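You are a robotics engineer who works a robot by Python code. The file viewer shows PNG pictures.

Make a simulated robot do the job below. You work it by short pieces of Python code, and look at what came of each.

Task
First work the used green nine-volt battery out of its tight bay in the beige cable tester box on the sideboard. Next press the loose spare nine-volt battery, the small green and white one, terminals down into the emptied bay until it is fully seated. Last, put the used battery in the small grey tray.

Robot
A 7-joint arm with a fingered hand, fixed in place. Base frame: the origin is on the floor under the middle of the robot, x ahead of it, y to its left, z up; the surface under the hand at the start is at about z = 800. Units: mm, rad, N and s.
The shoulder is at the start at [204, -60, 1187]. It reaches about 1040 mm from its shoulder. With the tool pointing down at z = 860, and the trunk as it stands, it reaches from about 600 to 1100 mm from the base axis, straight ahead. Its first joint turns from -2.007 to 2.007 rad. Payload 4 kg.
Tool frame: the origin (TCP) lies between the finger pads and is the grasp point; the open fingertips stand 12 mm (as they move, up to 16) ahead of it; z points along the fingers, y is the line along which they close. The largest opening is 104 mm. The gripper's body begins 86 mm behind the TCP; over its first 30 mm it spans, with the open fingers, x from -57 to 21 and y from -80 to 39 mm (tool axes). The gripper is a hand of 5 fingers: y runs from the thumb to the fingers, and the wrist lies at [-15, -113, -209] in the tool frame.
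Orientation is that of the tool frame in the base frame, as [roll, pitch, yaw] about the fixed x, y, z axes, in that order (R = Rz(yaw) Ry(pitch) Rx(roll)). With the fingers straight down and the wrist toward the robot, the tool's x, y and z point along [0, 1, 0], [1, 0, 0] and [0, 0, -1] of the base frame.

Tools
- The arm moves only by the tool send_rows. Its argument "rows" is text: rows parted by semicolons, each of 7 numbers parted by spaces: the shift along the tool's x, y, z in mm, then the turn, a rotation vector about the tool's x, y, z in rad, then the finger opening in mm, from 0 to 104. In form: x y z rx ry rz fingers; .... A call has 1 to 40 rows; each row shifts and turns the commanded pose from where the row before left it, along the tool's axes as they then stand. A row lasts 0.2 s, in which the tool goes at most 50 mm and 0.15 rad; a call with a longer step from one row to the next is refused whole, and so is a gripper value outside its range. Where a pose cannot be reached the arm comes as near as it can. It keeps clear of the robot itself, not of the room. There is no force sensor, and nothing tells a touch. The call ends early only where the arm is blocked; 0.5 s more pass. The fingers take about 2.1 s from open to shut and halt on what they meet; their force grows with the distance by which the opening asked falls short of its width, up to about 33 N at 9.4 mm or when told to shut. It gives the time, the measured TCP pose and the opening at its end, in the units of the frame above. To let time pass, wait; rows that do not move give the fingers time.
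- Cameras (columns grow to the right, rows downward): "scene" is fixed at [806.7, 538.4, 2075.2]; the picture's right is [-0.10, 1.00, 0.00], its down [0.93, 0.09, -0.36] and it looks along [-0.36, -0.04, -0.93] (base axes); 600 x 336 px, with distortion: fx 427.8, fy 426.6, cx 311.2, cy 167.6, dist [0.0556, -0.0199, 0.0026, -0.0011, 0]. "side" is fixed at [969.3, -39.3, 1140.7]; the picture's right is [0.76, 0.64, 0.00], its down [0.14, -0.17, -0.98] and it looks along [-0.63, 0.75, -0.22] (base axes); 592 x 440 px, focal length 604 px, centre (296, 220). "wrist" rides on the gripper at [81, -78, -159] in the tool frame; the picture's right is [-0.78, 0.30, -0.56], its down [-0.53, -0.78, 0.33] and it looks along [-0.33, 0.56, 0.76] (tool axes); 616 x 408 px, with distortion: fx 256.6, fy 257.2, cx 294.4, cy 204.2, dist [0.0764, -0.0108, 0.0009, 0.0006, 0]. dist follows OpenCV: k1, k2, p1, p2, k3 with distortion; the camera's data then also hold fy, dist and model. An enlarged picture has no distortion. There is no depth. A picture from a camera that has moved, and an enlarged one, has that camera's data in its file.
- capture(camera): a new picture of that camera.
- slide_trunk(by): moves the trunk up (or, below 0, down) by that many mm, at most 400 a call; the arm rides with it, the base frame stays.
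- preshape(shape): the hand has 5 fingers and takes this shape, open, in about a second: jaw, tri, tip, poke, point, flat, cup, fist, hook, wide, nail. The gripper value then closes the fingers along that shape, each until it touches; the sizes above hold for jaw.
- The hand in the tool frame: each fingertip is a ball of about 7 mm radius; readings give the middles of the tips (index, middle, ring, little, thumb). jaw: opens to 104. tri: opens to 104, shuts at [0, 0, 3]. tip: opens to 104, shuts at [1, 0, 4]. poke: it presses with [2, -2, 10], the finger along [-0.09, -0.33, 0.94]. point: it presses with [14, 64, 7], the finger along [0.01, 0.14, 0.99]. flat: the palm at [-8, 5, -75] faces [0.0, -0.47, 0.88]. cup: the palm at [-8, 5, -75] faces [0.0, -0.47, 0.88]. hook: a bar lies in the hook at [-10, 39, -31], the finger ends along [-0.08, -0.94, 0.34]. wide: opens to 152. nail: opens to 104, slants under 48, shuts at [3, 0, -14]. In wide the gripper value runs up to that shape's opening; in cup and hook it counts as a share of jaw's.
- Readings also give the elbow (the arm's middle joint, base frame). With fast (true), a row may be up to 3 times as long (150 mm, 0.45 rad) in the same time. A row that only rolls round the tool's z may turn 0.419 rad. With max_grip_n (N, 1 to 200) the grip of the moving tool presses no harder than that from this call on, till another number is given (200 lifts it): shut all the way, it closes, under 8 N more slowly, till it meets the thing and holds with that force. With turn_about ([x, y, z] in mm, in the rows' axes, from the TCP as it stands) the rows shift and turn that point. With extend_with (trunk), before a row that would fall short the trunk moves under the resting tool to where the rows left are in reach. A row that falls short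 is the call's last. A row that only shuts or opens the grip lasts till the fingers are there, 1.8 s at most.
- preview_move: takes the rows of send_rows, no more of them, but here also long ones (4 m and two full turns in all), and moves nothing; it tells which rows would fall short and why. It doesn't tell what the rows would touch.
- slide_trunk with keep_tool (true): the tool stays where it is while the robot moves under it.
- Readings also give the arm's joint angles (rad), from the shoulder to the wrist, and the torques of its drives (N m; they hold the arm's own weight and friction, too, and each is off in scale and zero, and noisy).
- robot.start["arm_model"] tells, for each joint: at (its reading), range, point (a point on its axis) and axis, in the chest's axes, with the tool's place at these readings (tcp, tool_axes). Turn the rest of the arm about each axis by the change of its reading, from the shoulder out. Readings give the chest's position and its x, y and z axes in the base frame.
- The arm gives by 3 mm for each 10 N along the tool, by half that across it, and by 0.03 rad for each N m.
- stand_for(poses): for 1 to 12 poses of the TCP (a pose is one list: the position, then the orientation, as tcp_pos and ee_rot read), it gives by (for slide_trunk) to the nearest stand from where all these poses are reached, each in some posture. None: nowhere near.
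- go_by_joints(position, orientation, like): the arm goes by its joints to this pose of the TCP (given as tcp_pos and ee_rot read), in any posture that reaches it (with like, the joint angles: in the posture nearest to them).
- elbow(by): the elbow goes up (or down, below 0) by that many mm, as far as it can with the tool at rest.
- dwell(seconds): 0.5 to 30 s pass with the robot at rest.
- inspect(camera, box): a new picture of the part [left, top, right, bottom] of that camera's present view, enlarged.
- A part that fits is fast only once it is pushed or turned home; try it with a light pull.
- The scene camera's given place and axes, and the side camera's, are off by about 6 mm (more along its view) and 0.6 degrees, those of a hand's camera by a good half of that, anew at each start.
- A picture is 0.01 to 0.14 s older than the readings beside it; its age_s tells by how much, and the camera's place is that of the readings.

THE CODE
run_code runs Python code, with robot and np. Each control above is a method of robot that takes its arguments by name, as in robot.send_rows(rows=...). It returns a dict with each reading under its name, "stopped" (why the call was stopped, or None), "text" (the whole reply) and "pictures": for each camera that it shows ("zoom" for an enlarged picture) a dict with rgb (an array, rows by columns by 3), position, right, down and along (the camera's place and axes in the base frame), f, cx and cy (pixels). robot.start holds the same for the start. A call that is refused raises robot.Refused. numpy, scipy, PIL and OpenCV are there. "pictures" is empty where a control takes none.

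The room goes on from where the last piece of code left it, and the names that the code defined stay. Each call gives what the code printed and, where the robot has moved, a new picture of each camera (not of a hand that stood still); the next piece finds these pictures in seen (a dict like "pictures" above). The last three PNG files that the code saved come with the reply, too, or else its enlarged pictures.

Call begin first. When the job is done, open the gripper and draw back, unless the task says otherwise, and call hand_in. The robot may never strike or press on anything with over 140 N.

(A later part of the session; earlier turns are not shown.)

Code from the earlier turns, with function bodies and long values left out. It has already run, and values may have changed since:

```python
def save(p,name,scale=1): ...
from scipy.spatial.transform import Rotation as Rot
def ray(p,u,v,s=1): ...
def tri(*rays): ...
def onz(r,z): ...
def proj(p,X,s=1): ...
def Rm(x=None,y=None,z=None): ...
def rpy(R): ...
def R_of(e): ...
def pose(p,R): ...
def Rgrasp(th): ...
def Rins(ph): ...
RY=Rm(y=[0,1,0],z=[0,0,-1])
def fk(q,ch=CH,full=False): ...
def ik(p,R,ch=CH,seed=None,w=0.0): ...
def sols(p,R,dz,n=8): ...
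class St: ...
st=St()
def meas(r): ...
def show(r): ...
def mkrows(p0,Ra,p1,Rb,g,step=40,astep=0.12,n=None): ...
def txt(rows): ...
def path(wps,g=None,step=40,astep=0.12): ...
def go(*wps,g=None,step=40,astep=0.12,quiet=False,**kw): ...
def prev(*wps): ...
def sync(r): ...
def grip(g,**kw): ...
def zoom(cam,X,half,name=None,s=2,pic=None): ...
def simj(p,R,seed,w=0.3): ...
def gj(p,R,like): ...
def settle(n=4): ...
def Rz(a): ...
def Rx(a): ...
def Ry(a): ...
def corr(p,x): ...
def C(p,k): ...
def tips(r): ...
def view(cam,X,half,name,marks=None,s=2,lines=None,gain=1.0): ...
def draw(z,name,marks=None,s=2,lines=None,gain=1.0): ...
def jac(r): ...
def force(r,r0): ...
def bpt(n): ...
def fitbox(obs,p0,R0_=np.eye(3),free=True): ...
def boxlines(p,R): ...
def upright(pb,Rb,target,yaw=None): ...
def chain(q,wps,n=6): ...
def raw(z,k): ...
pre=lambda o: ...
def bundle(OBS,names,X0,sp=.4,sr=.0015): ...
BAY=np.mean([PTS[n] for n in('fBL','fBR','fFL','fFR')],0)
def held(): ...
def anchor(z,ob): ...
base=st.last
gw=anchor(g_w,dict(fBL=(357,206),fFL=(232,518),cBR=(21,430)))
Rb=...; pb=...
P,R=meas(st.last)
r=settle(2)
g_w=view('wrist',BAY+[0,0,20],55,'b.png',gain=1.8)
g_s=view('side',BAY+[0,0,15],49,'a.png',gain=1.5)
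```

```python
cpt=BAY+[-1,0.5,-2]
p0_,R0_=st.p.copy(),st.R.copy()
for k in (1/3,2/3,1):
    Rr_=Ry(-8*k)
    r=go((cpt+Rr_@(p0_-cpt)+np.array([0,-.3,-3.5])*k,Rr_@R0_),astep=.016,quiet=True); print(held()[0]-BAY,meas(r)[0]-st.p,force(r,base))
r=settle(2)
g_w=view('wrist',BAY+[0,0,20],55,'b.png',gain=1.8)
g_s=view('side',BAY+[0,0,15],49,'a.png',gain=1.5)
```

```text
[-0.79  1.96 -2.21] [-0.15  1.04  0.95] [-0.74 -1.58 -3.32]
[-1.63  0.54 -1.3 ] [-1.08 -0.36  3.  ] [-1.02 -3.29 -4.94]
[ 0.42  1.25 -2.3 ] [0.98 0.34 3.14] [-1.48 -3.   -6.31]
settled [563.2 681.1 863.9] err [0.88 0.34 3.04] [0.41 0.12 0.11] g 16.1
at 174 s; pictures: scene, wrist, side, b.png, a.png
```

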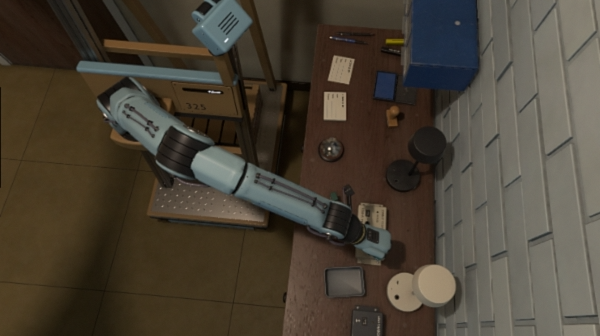

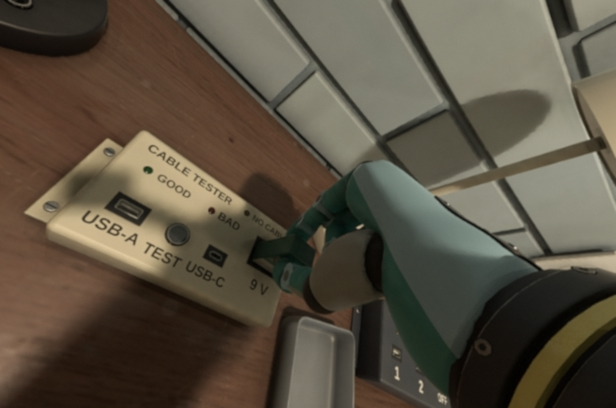

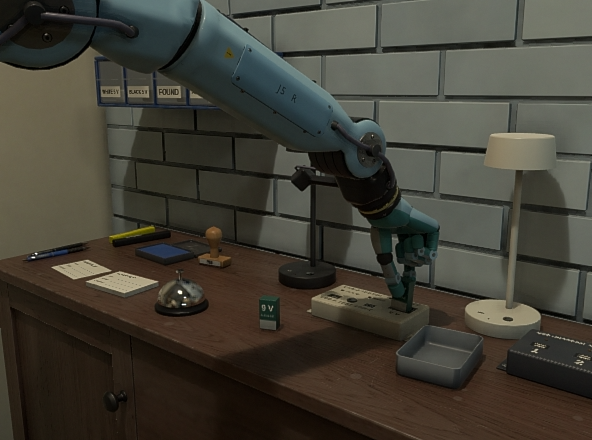

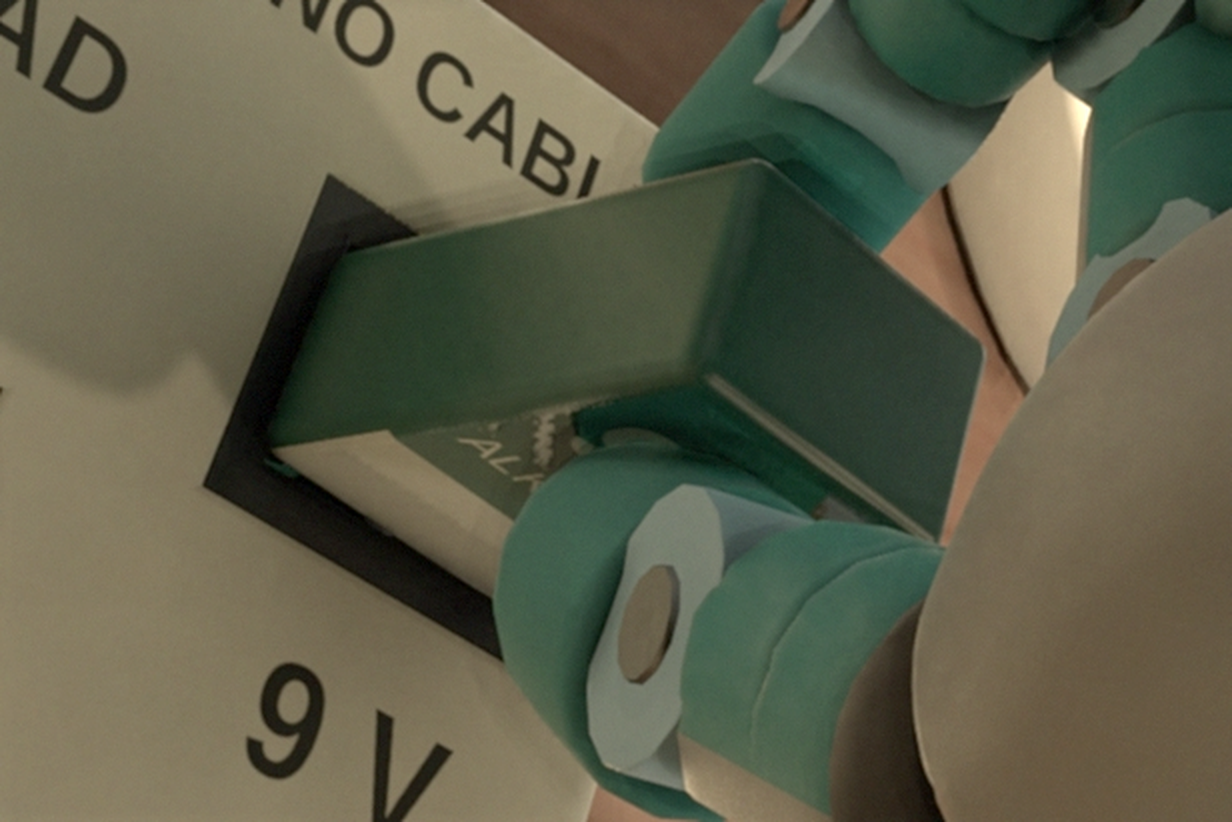

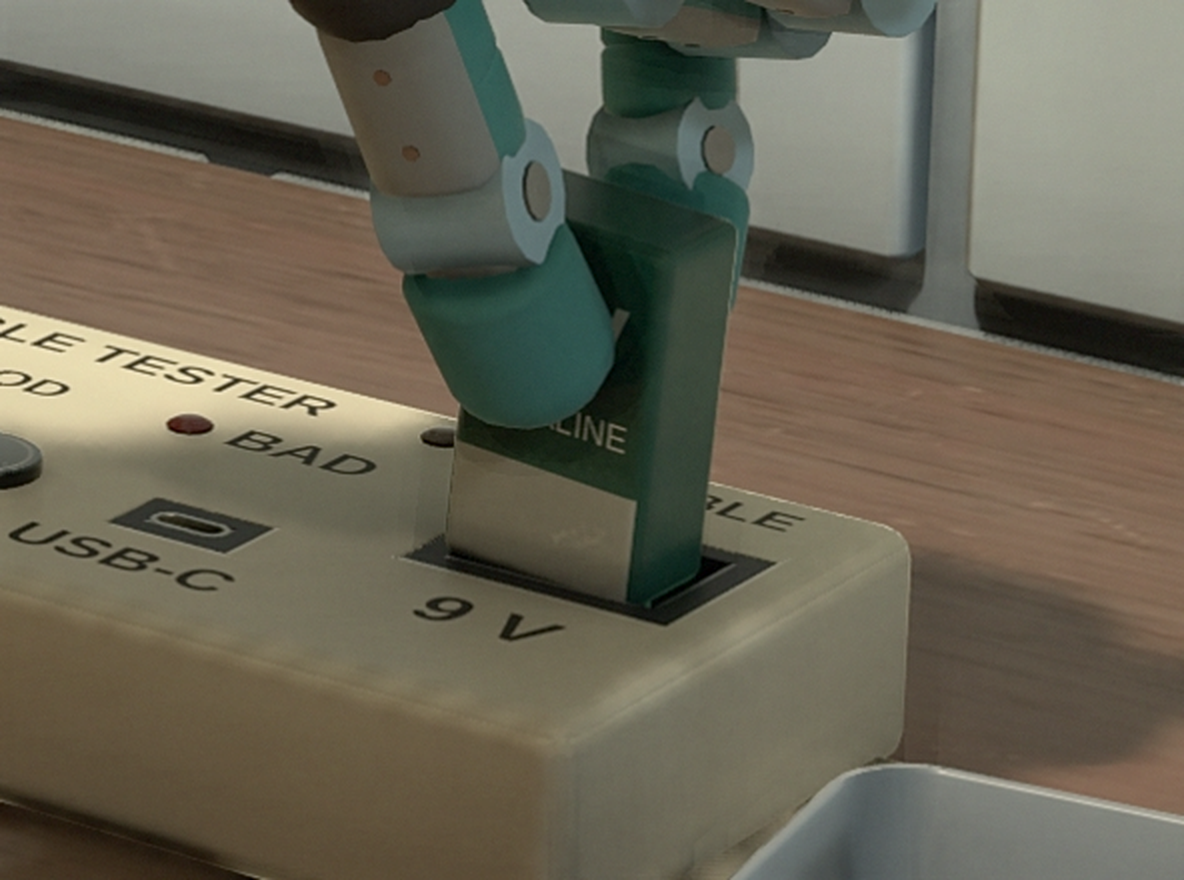

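```python
gw=anchor(g_w,dict(fBL=(329,174),fFL=(204,485),cBR=(2,389)))
pb,Rb=fitbox([(g_s,dict(bFL=(448,550),bBR=(700,577),wFL=(456,440),wFR=(636,501),tBR=(735,224))),
 (gw,dict(tBL=(757,160),tBR=(984,350),tFR=(940,543),bFL=(270,445),bBL=(345,253),wFL=(388,429)))],*held())
print(pb-BAY)
for n in ('bFL','bFR','bBR','bBL'): print(n,pb+Rb@bpt(n)-BAY)
P,R=meas(st.last); inh=(R.T@(pb-P),R.T@Rb)
r=go((st.p+[0,0,3.6],None),quiet=True); print(held()[0]-BAY,meas(r)[0]-st.p,force(r,base))
r=go((st.p+[3.5,0,0],None),step=1,quiet=True); r=settle(2); print(held()[0]-BAY,meas(r)[0]-st.p,force(r,base))
g_w=view('wrist',BAY+[0,0,20],55,'b.png',gain=1.8)
g_s=view('side',BAY+[0,0,15],49,'a.png',gain=1.5)
```

```text
anchor [0.21 0.94 0.07] [-0.08  0.02 -0.02]
pos [561.81 681.88 829.32] axis [0.07 0.   1.  ] tilt 3.8 yaw -0.3 rms 3.8 offs [-0.41 -0.14  0.24  0.41  0.14 -0.24]
[-1.7  -0.17 -1.18]
bFL [-14.24  -8.24   0.13]
bFR [10.81 -8.39 -1.54]
bBR [10.9   7.91 -1.6 ]
bBL [-14.15   8.06   0.07]
[-3.6  -0.94 -0.79] [-1.02 -0.36 -0.16] [-0.9  -3.26 -3.99]
settled [565.  679.8 863.9] err [-0.82 -0.96 -0.56] [0.13 0.24 0.19] g 16.0
[ 0.03 -1.64 -1.18] [-0.82 -0.96 -0.56] [ 2.06 -1.   -0.51]
at 176 s; pictures: scene, wrist, side, b.png, a.png
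```

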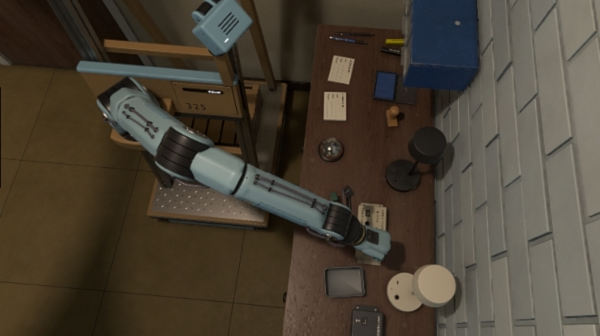

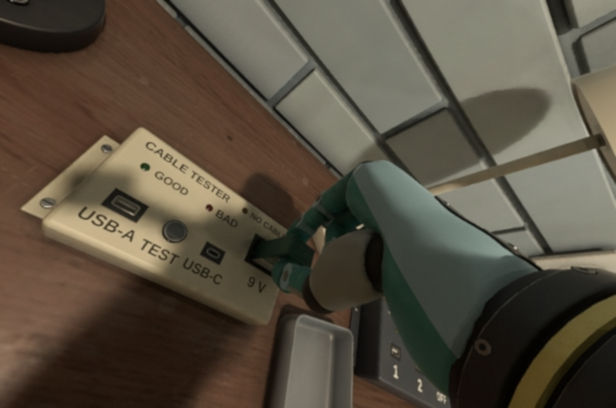

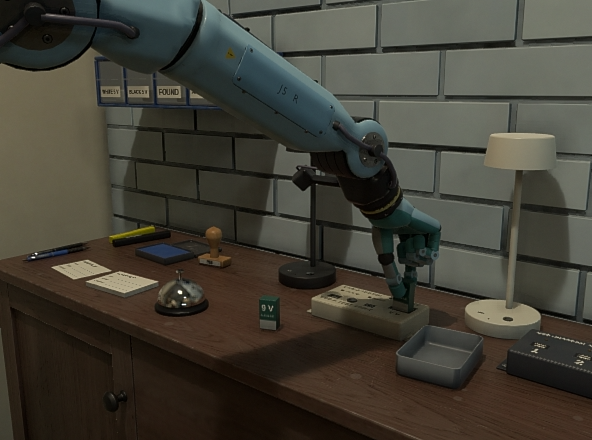

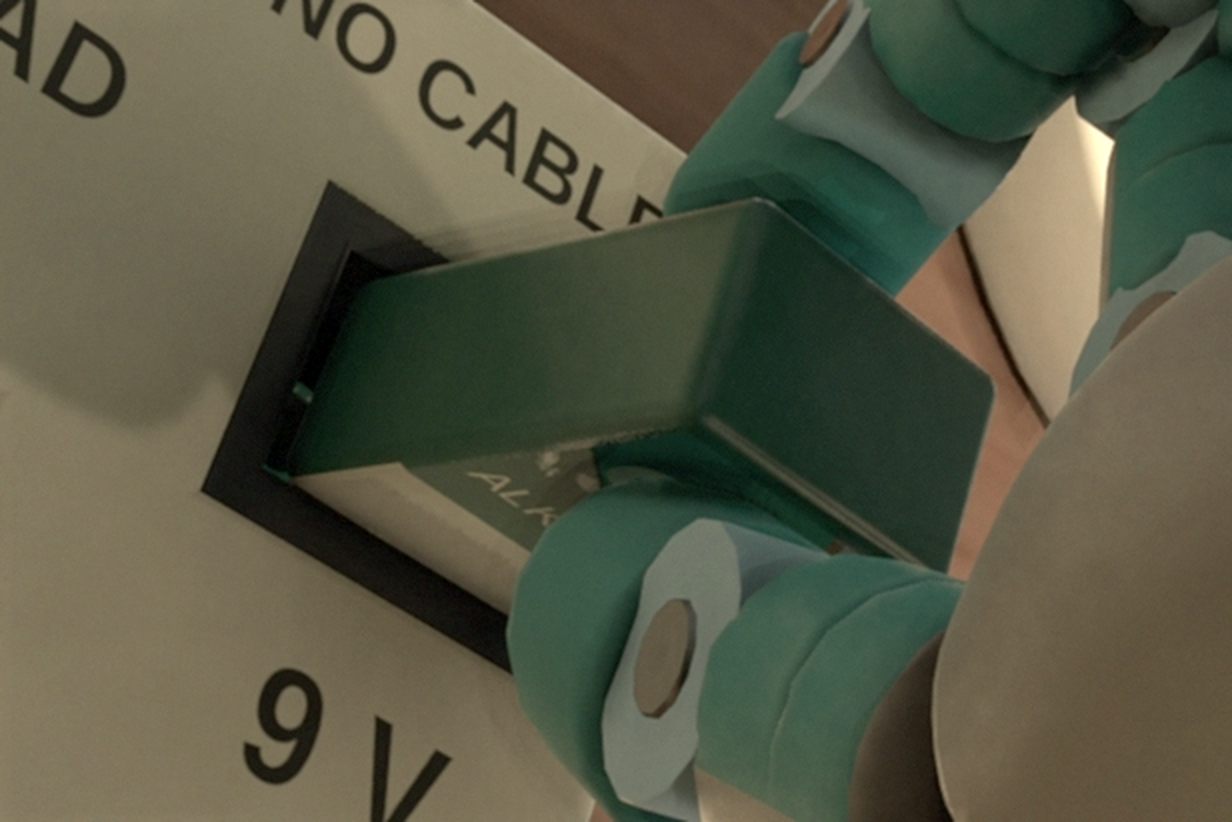

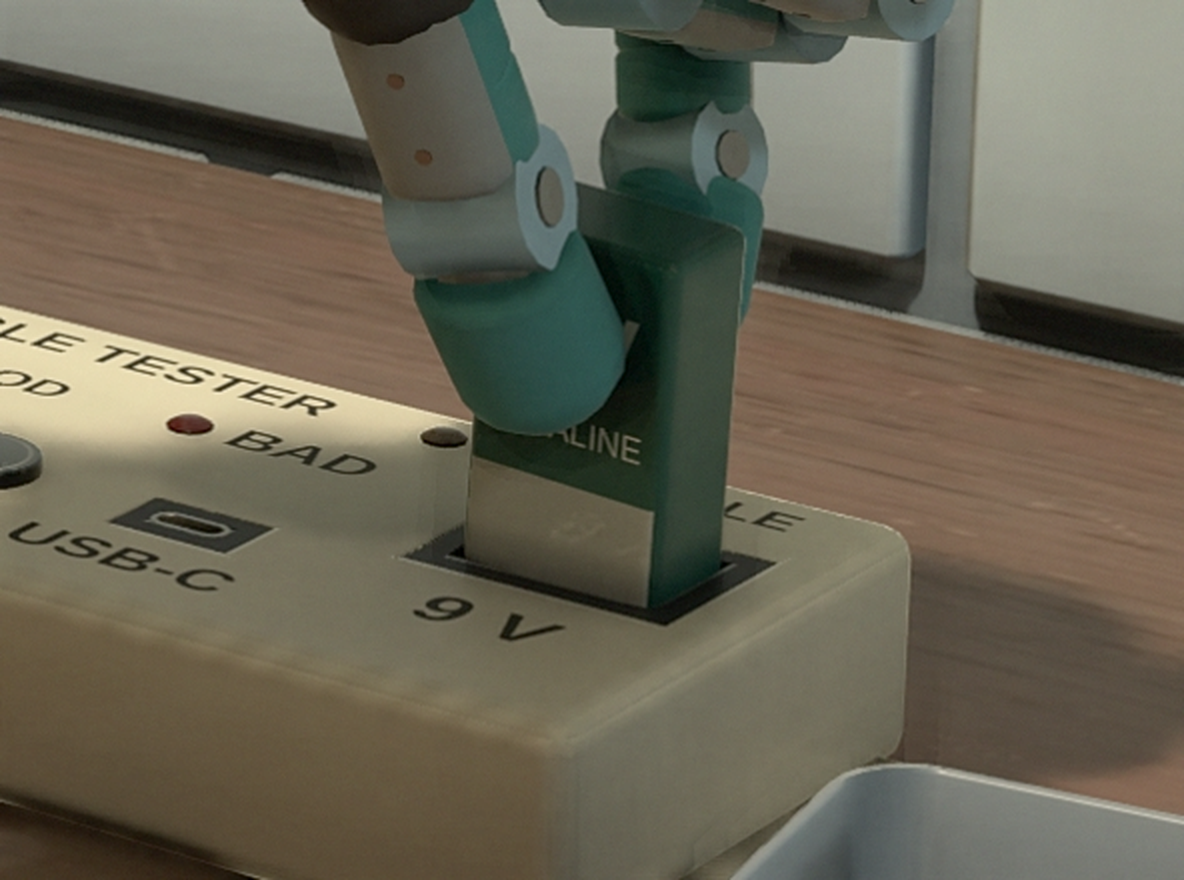

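```python
for dv in ([0,0.3,-2.5],[-1,0.2,-2],[-1,0,-2]):
    r=go((st.p+dv,None),quiet=True); F=force(r,base); print(held()[0]-BAY,meas(r)[0]-st.p,F)
    if F[2]<-8: break
g_w=view('wrist',BAY+[0,0,20],55,'b.png',gain=1.8)
g_s=view('side',BAY+[0,0,15],49,'a.png',gain=1.5)
```

```text
[-0.91 -1.54 -3.28] [-1.72 -1.26 -0.16] [ 1.67 -0.3  -1.96]
[-0.71 -1.44 -5.78] [-0.52 -1.36 -0.66] [ 2.03 -1.15 -1.43]
[-2.04 -1.34 -6.08] [-0.92 -1.26  1.04] [ 1.11 -1.6  -1.21]
at 178 s; pictures: scene, wrist, side, b.png, a.png
```

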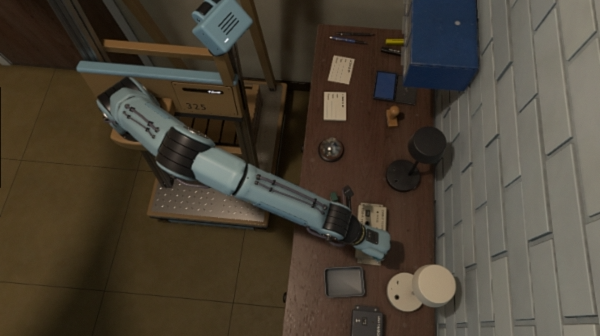

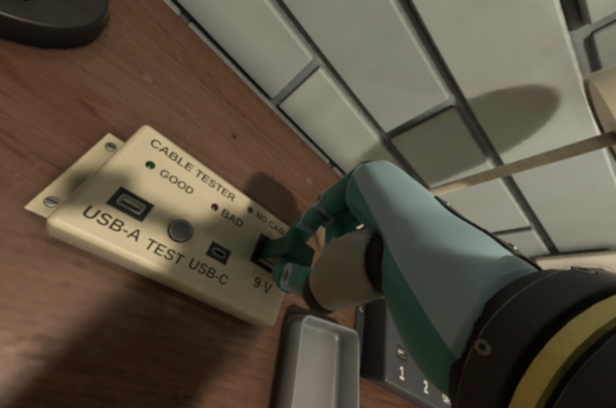

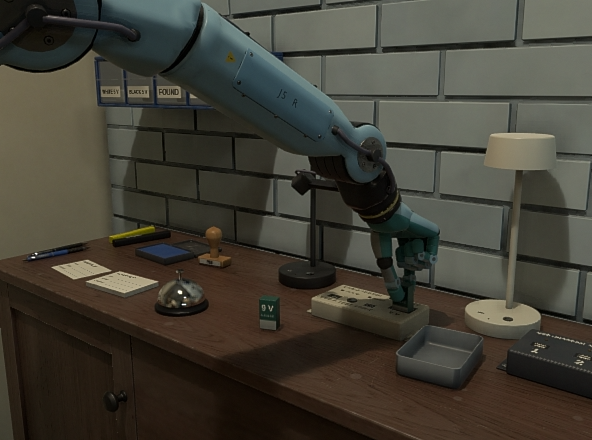

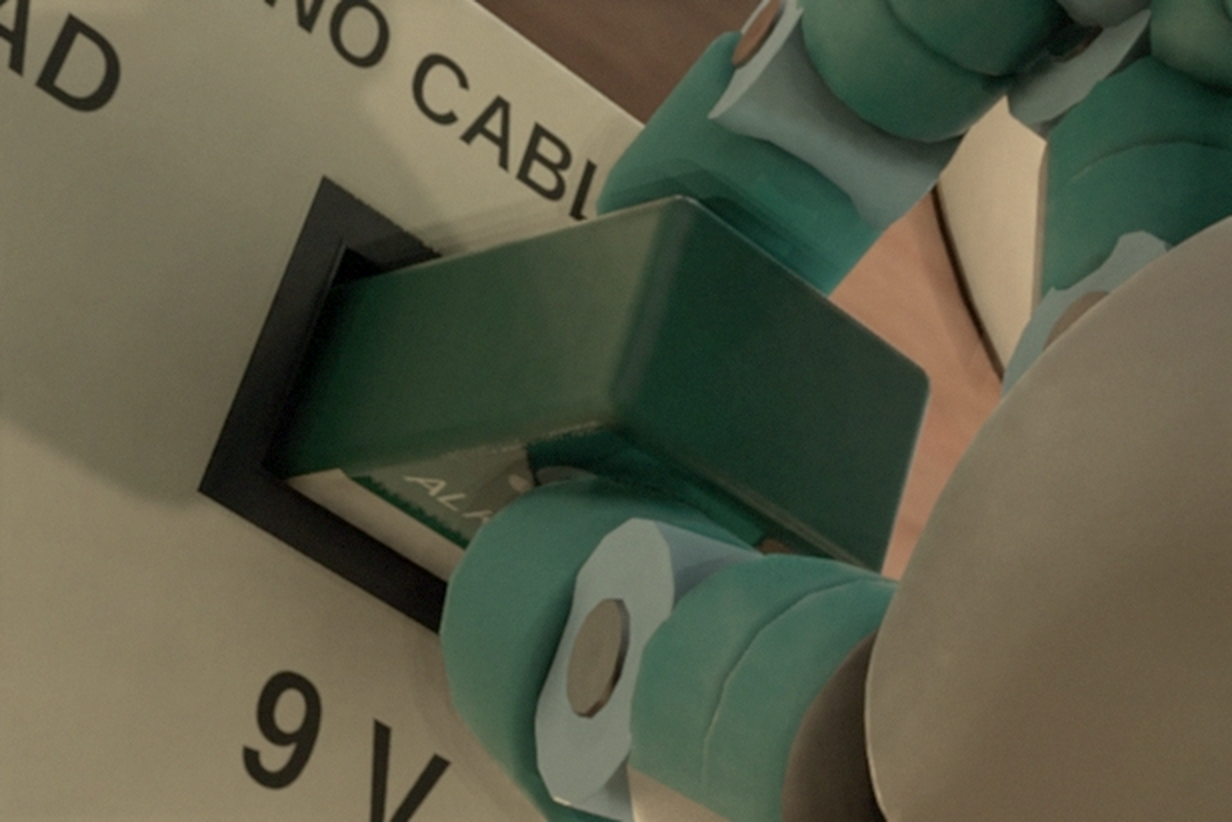

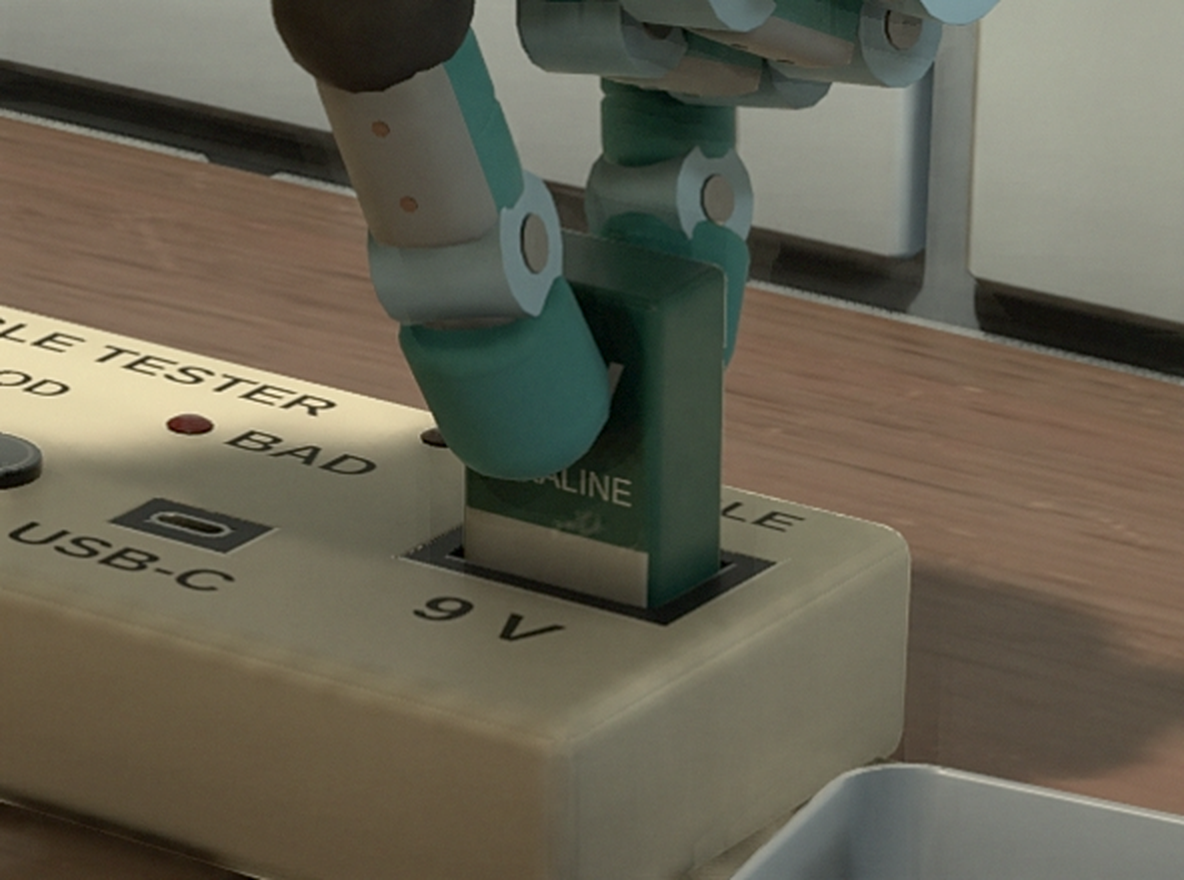

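```python
r=grip(6)
for dv in ([-.3,0.3,-2],[0,0,-2],[0,0,-2],[0,0,-2],[0,0,-2]):
    r=go((st.p+dv,None),quiet=True); F=force(r,base); print(held()[0]-BAY,meas(r)[0]-st.p,F,[r['fingertips'][i] for i in (0,4)])
    if F[2]<-14: break
g_s=view('side',BAY+[0,0,15],49,'a.png',gain=1.5)
```

```text
grip 6 -> 13.2 [[0.4, 13.9, 3.2], [-9.1, -2.6, -58.3], [-24.3, -5.0, -64.9], [-36.5, -6.1, -70.7], [0.2, -11.1, 1.8]] [563.6, 680.6, 856.2] None
[-1.91 -1.57 -7.88] [-0.42 -1.66  1.24] [ 1.43  0.58 -0.1 ] [[0.4, 13.9, 3.2], [-0.3, -11.3, 1.2]]
[ -1.94  -0.57 -10.29] [-0.52 -0.66  0.84] [ 0.81  0.54 -2.47] [[1.0, 13.5, 4.3], [-0.3, -11.3, 1.2]]
[ -1.9   -0.5  -10.49] [-0.52 -0.66  2.64] [ 0.48 -0.08 -4.16] [[1.0, 13.5, 4.3], [-0.3, -11.3, 1.2]]
[ -1.8   -0.4  -10.79] [-0.42 -0.56  4.34] [-0.37 -0.56 -6.6 ] [[0.7, 15.0, 3.5], [-0.3, -11.3, 1.2]]
[ -2.23  -1.   -10.69] [-0.92 -1.26  6.44] [ 0.05 -0.48 -9.28] [[0.7, 15.0, 3.5], [-0.3, -11.3, 1.2]]
at 181 s; pictures: scene, wrist, side, a.png
```

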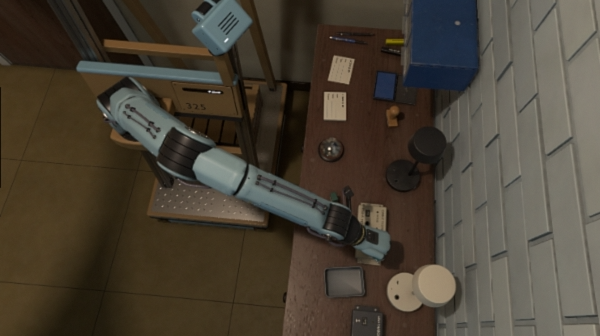

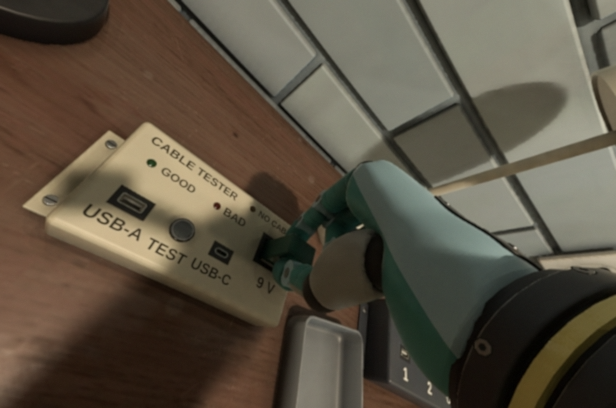

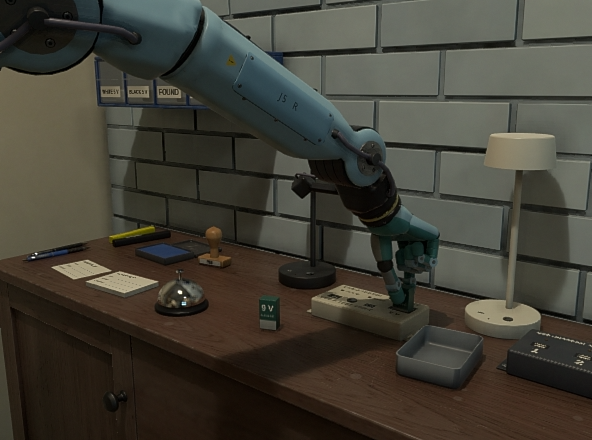

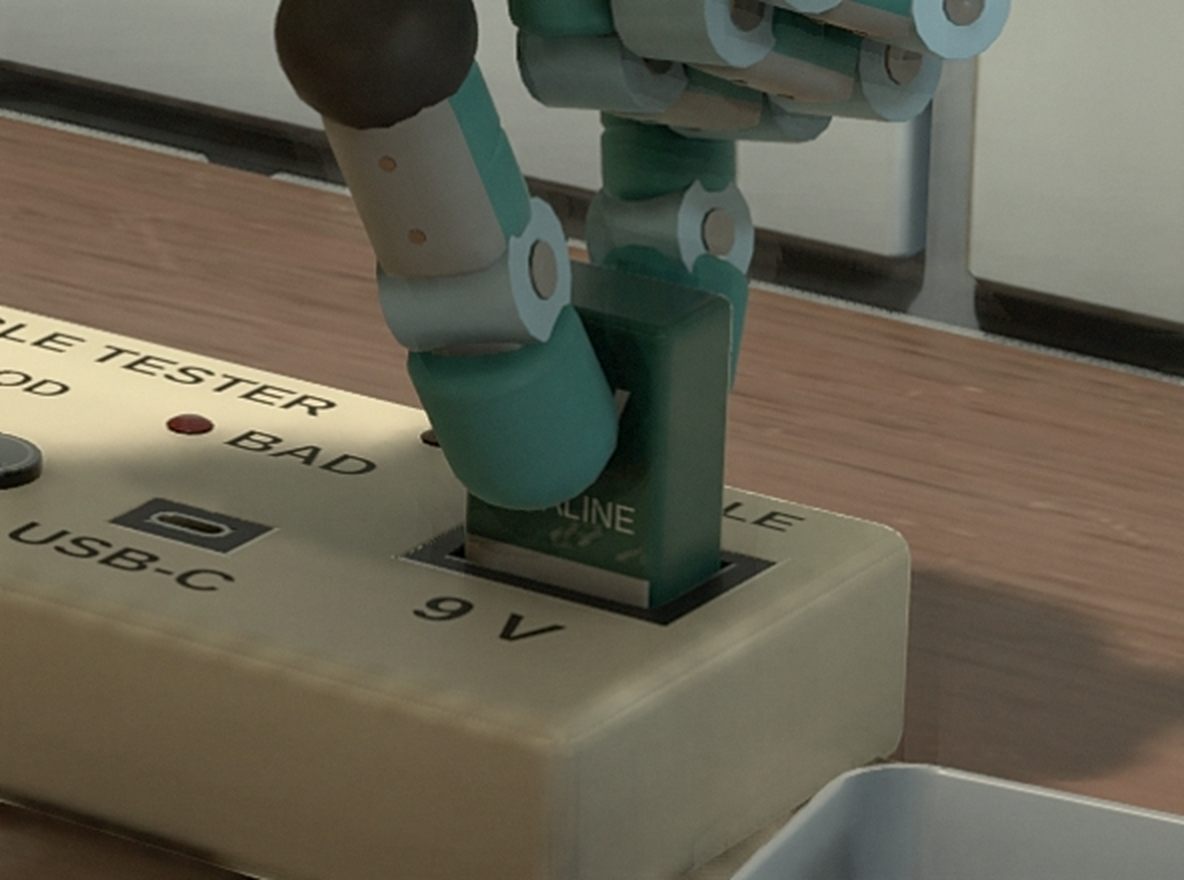

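```python
for dv in ([-.3,0,-2],[0,0,-2],[0,0,-2]):
    r=go((st.p+dv,None),quiet=True); F=force(r,base); print(held()[0]-BAY,meas(r)[0]-st.p,F,[r['fingertips'][i] for i in (0,4)])
    if F[2]<-22: break
g_s=view('side',BAY+[0,0,15],49,'a.png',gain=1.5)
```

```text
[ -2.2   -0.77 -12.19] [-0.62 -0.96  6.94] [ -1.11  -1.86 -12.79] [[-0.2, 14.0, 2.8], [-0.6, -10.4, 1.9]]
[ -2.3   -0.27 -12.29] [-0.72 -0.46  8.84] [ -2.05  -2.03 -13.54] [[-0.2, 14.0, 2.8], [-0.6, -10.4, 1.9]]
[ -2.26  -0.37 -12.49] [-0.72 -0.56 10.64] [ -1.59  -2.92 -14.5 ] [[0.5, 13.9, 3.4], [-0.6, -10.4, 1.9]]
at 183 s; pictures: scene, wrist, side, a.png
```

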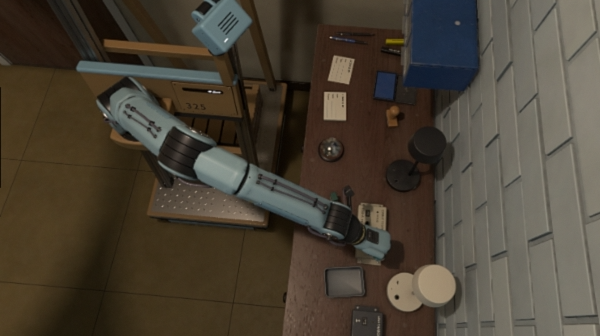

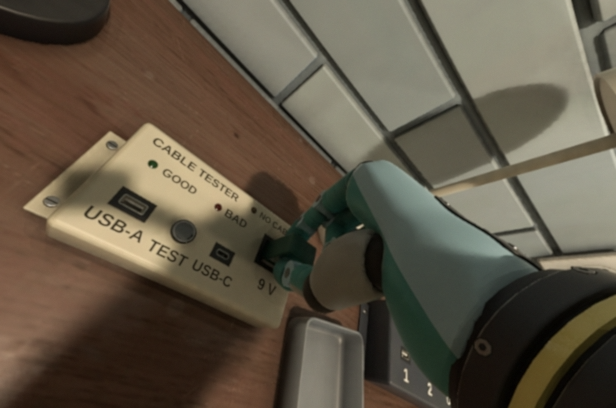

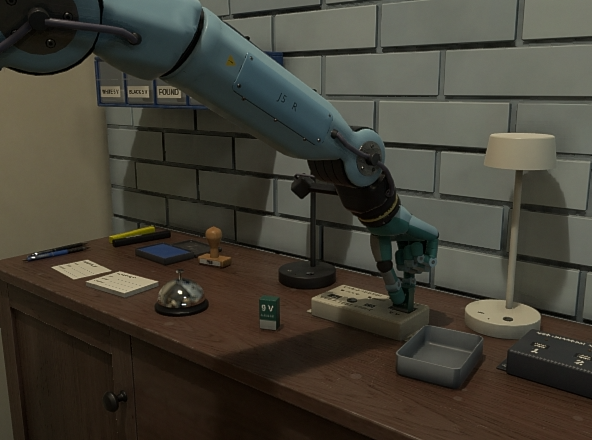

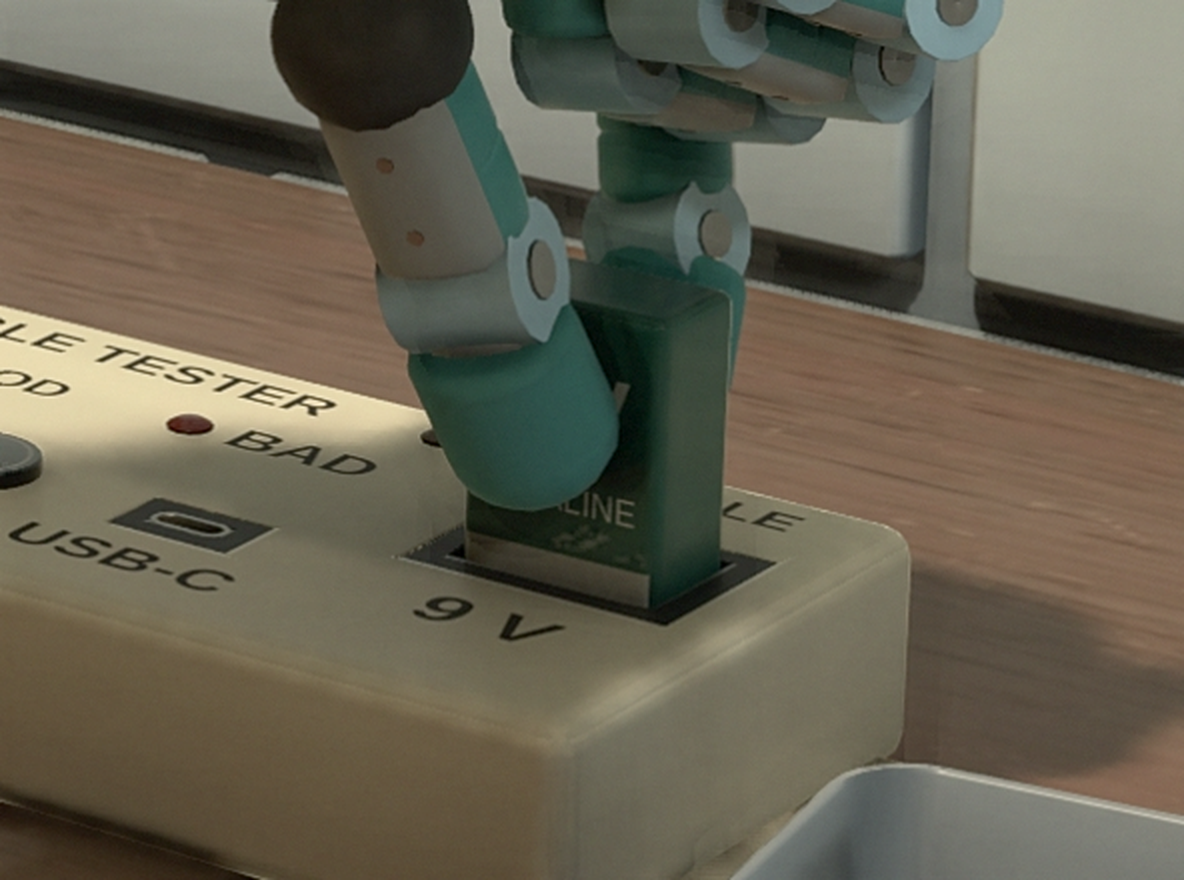

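```python
r=go((st.p+[0,0,8.5],None),step=3,quiet=True); print(meas(r)[0]-st.p,force(r,base))
for g in (16,24,44): r=grip(g)
r=go((st.p+[0,0,45],None),step=8)
g_s=view('side',BAY+[0,0,15],49,'a.png',gain=1.5)
g_w=view('wrist',BAY+[0,0,15],55,'b.png',gain=1.8)
```

```text
[-0.72 -0.76  2.74] [-1.21 -1.85 -6.61]
grip 16 -> 19.2 [[0.0, 16.1, 3.8], [-8.0, -3.5, -58.2], [-24.3, -5.0, -64.9], [-37.6, -6.6, -70.1], [0.2, -13.3, 2.5]] [563.5, 680.3, 849.8] None
grip 24 -> 26.5 [[-0.3, 19.1, 3.8], [-9.3, -3.6, -49.9], [-24.0, -7.4, -58.3], [-37.5, -6.8, -65.0], [-0.3, -19.1, 1.6]] [563.7, 680.0, 850.0] None
grip 44 -> 43.1 [[0.9, 29.7, 3.9], [-9.1, -4.4, -47.1], [-25.1, -6.7, -54.7], [-36.2, -8.4, -61.5], [-0.2, -30.2, 2.9]] [563.7, 680.0, 850.0] None
t 188.5 pos [562.2, 680.5, 894.7] rot [3.114, 0.137, 3.122] g 43.3 stop None 
  q [-0.833, 0.89, 0.525, 1.229, -0.445, 0.447, -0.22] tq [1.62, -22.23, 5.1, -11.84, 0.29, -0.96, 0.22] chest [241.5, 1.2, 987.3]
  err [-1.02 -1.06 -0.76] [-0.16  0.07 -0.02]
at 188 s; pictures: scene, wrist, side, a.png, b.png
```

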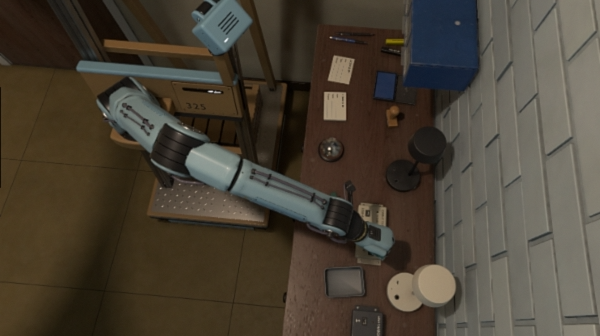

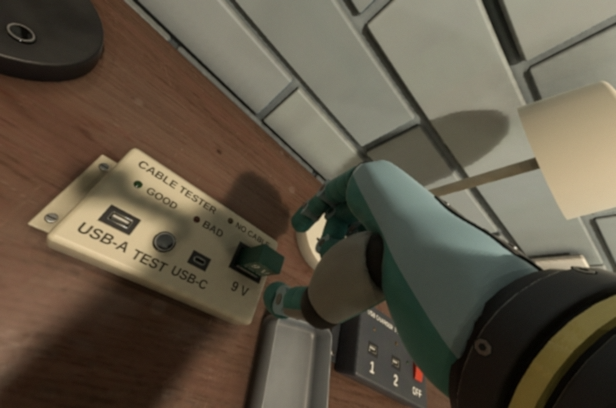

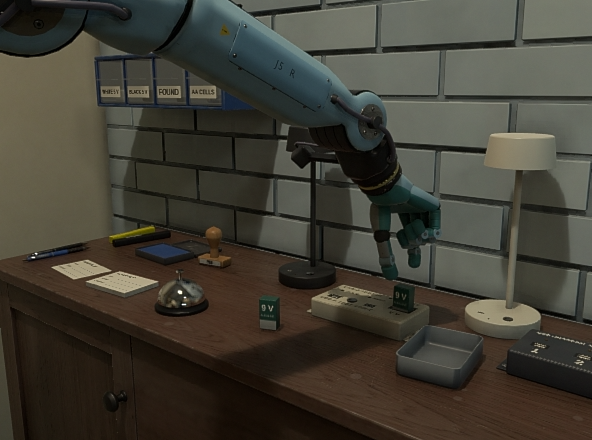

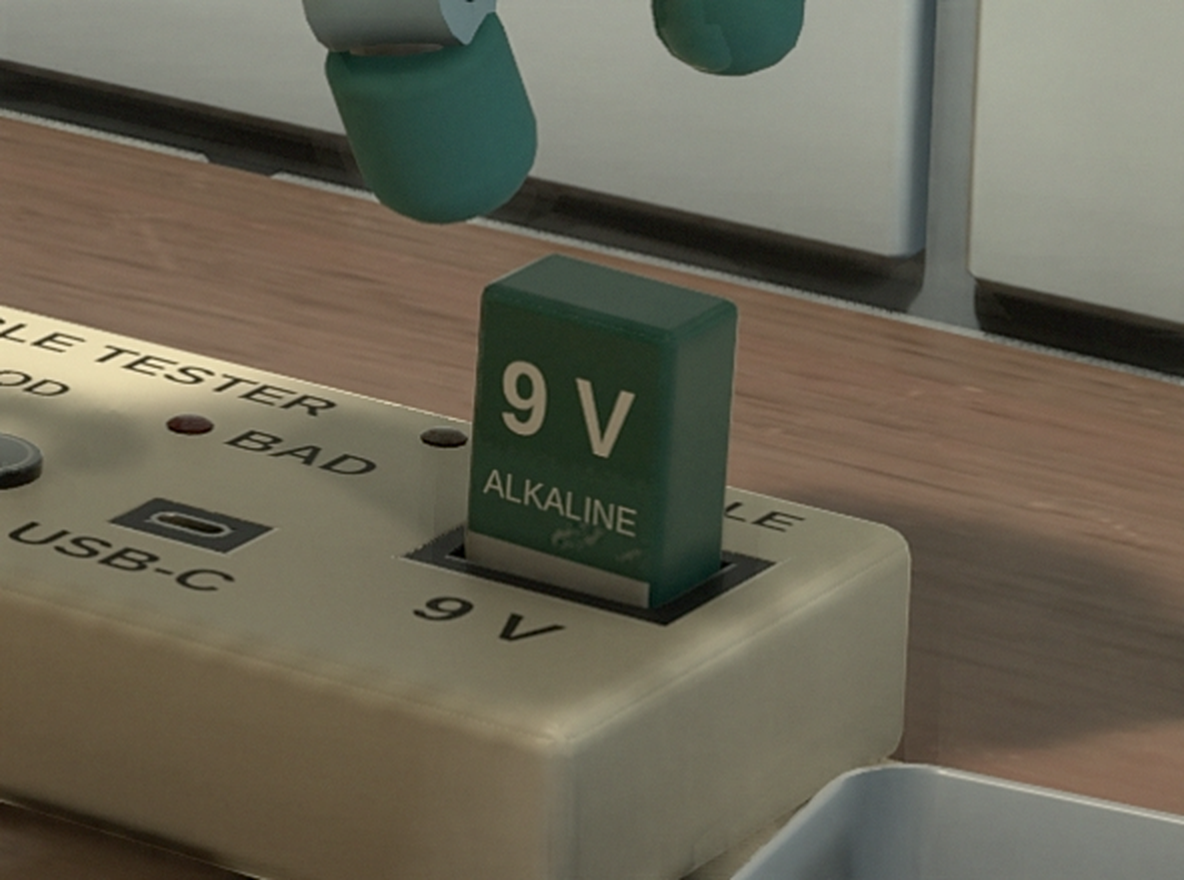

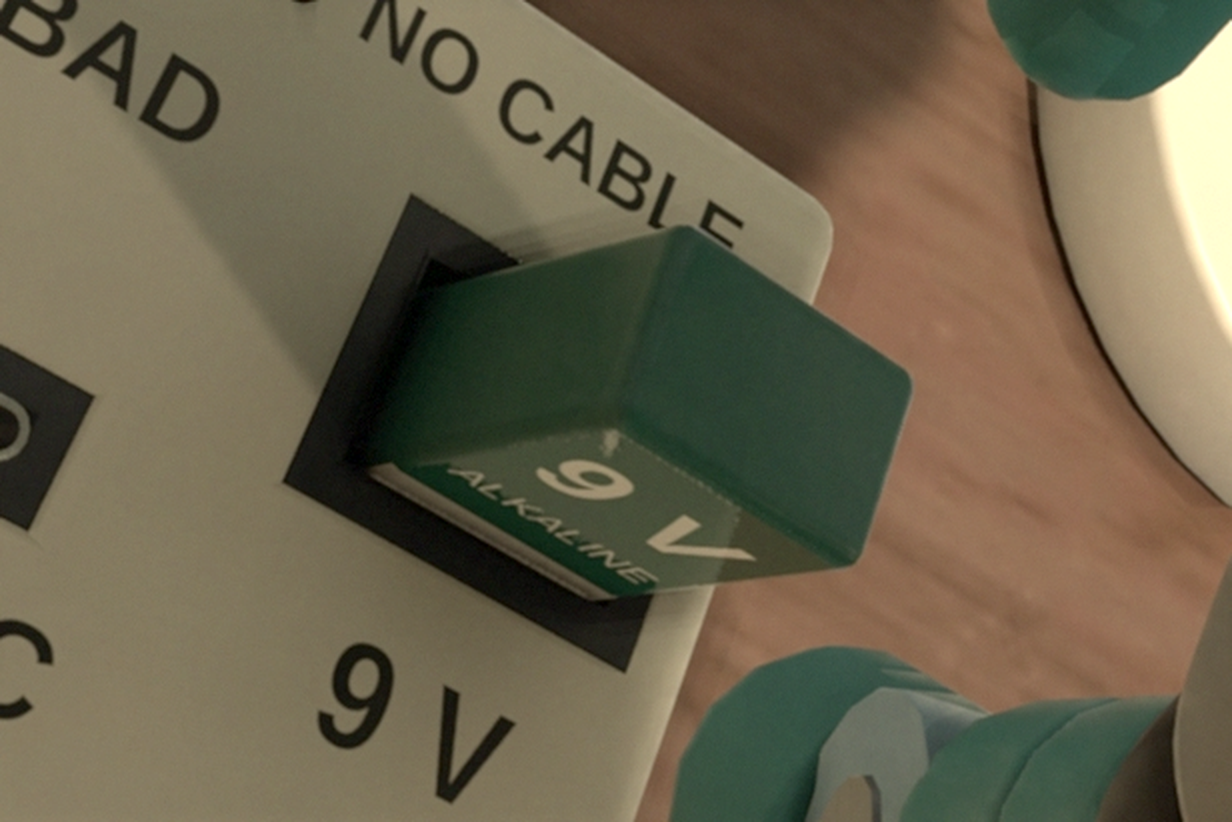

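```python
r=go((st.p+[0,-10,30],None),step=15,quiet=True)
r=robot.preshape(shape='poke'); show(r); print(r['fingertips']); st.g=104
fd=np.array([-0.09,-0.33,0.94]);fd/=np.linalg.norm(fd);v=RY@fd
ax=np.cross(v,[0,0,-1]);RP=Rot.from_rotvec(ax/np.linalg.norm(ax)*np.arcsin(np.linalg.norm(ax))).as_matrix()@RY
tipP=np.array([2,-2,10.]); TOP=np.array([564.0,681.8,864.3])
pP=TOP-RP@tipP; print(pP)
prev((pP+[0,0,30],RP),(pP+[0,0,-20],RP))
r=go((pP+[0,0,30],RP),(pP+[0,0,8],RP),step=10,astep=.08); r=settle(3); print(r['fingertips'],tips(r))
P,R=meas(r)
g_s=view('side',BAY+[0,0,30],49,'a.png',[P+R@tipP,TOP],gain=1.5)
g_w=view('wrist',BAY+[0,0,30],60,'b.png',[P+R@tipP,TOP],gain=1.6)
```

```text
t 191.1 pos [563.4, 670.2, 925.4] rot [3.114, 0.137, 3.122] g 0.1 stop None 
  q [-0.81, 0.845, 0.55, 1.237, -0.428, 0.489, -0.236] tq [2.09, -20.83, 5.35, -13.25, 0.2, -0.85, 0.1] chest [241.5, 1.1, 987.3]
[[2.2, 4.3, 3.6], [-8.7, -2.5, -43.4], [-25.2, -7.1, -49.4], [-38.4, -8.5, -55.8], [11.4, 0.0, -38.5]]
[566.92 680.42 874.18]
every row is in reach
fingertips at the last pose, as now bent (base frame): [[564.0, 684.0, 852.0], [579.0, 662.0, 892.0], [595.0, 656.0, 895.0], [609.0, 652.0, 900.0], [560.0, 665.0, 890.0]]
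t 193.4 pos [566.4, 678.3, 882.0] rot [2.801, -0.091, -3.125] g 0.1 stop None 
  q [-0.503, 1.054, 0.923, 1.382, -0.349, 0.169, -0.464] tq [1.64, -20.87, 8.99, -9.18, 0.28, -1.08, 0.12] chest [241.6, 1.0, 987.2]
  err [-0.52 -2.12 -0.18] [0.17 0.05 0.05]
settled [566.6 678.6 883.7] err [-0.32 -1.82  1.52] [0.17 0.05 0.05] g 0.1
[[2.8, 0.4, 3.8], [-8.7, -4.5, -47.5], [-24.8, -7.2, -54.7], [-37.3, -9.4, -60.8], [6.4, -2.6, -40.4]] [[563.47 680.19 880.52]
 [579.53 658.7  926.  ]
 [596.18 654.03 930.4 ]
 [609.15 650.13 934.25]
 [563.87 662.61 921.34]]
at 194 s; pictures: scene, wrist, side, a.png, b.png
```

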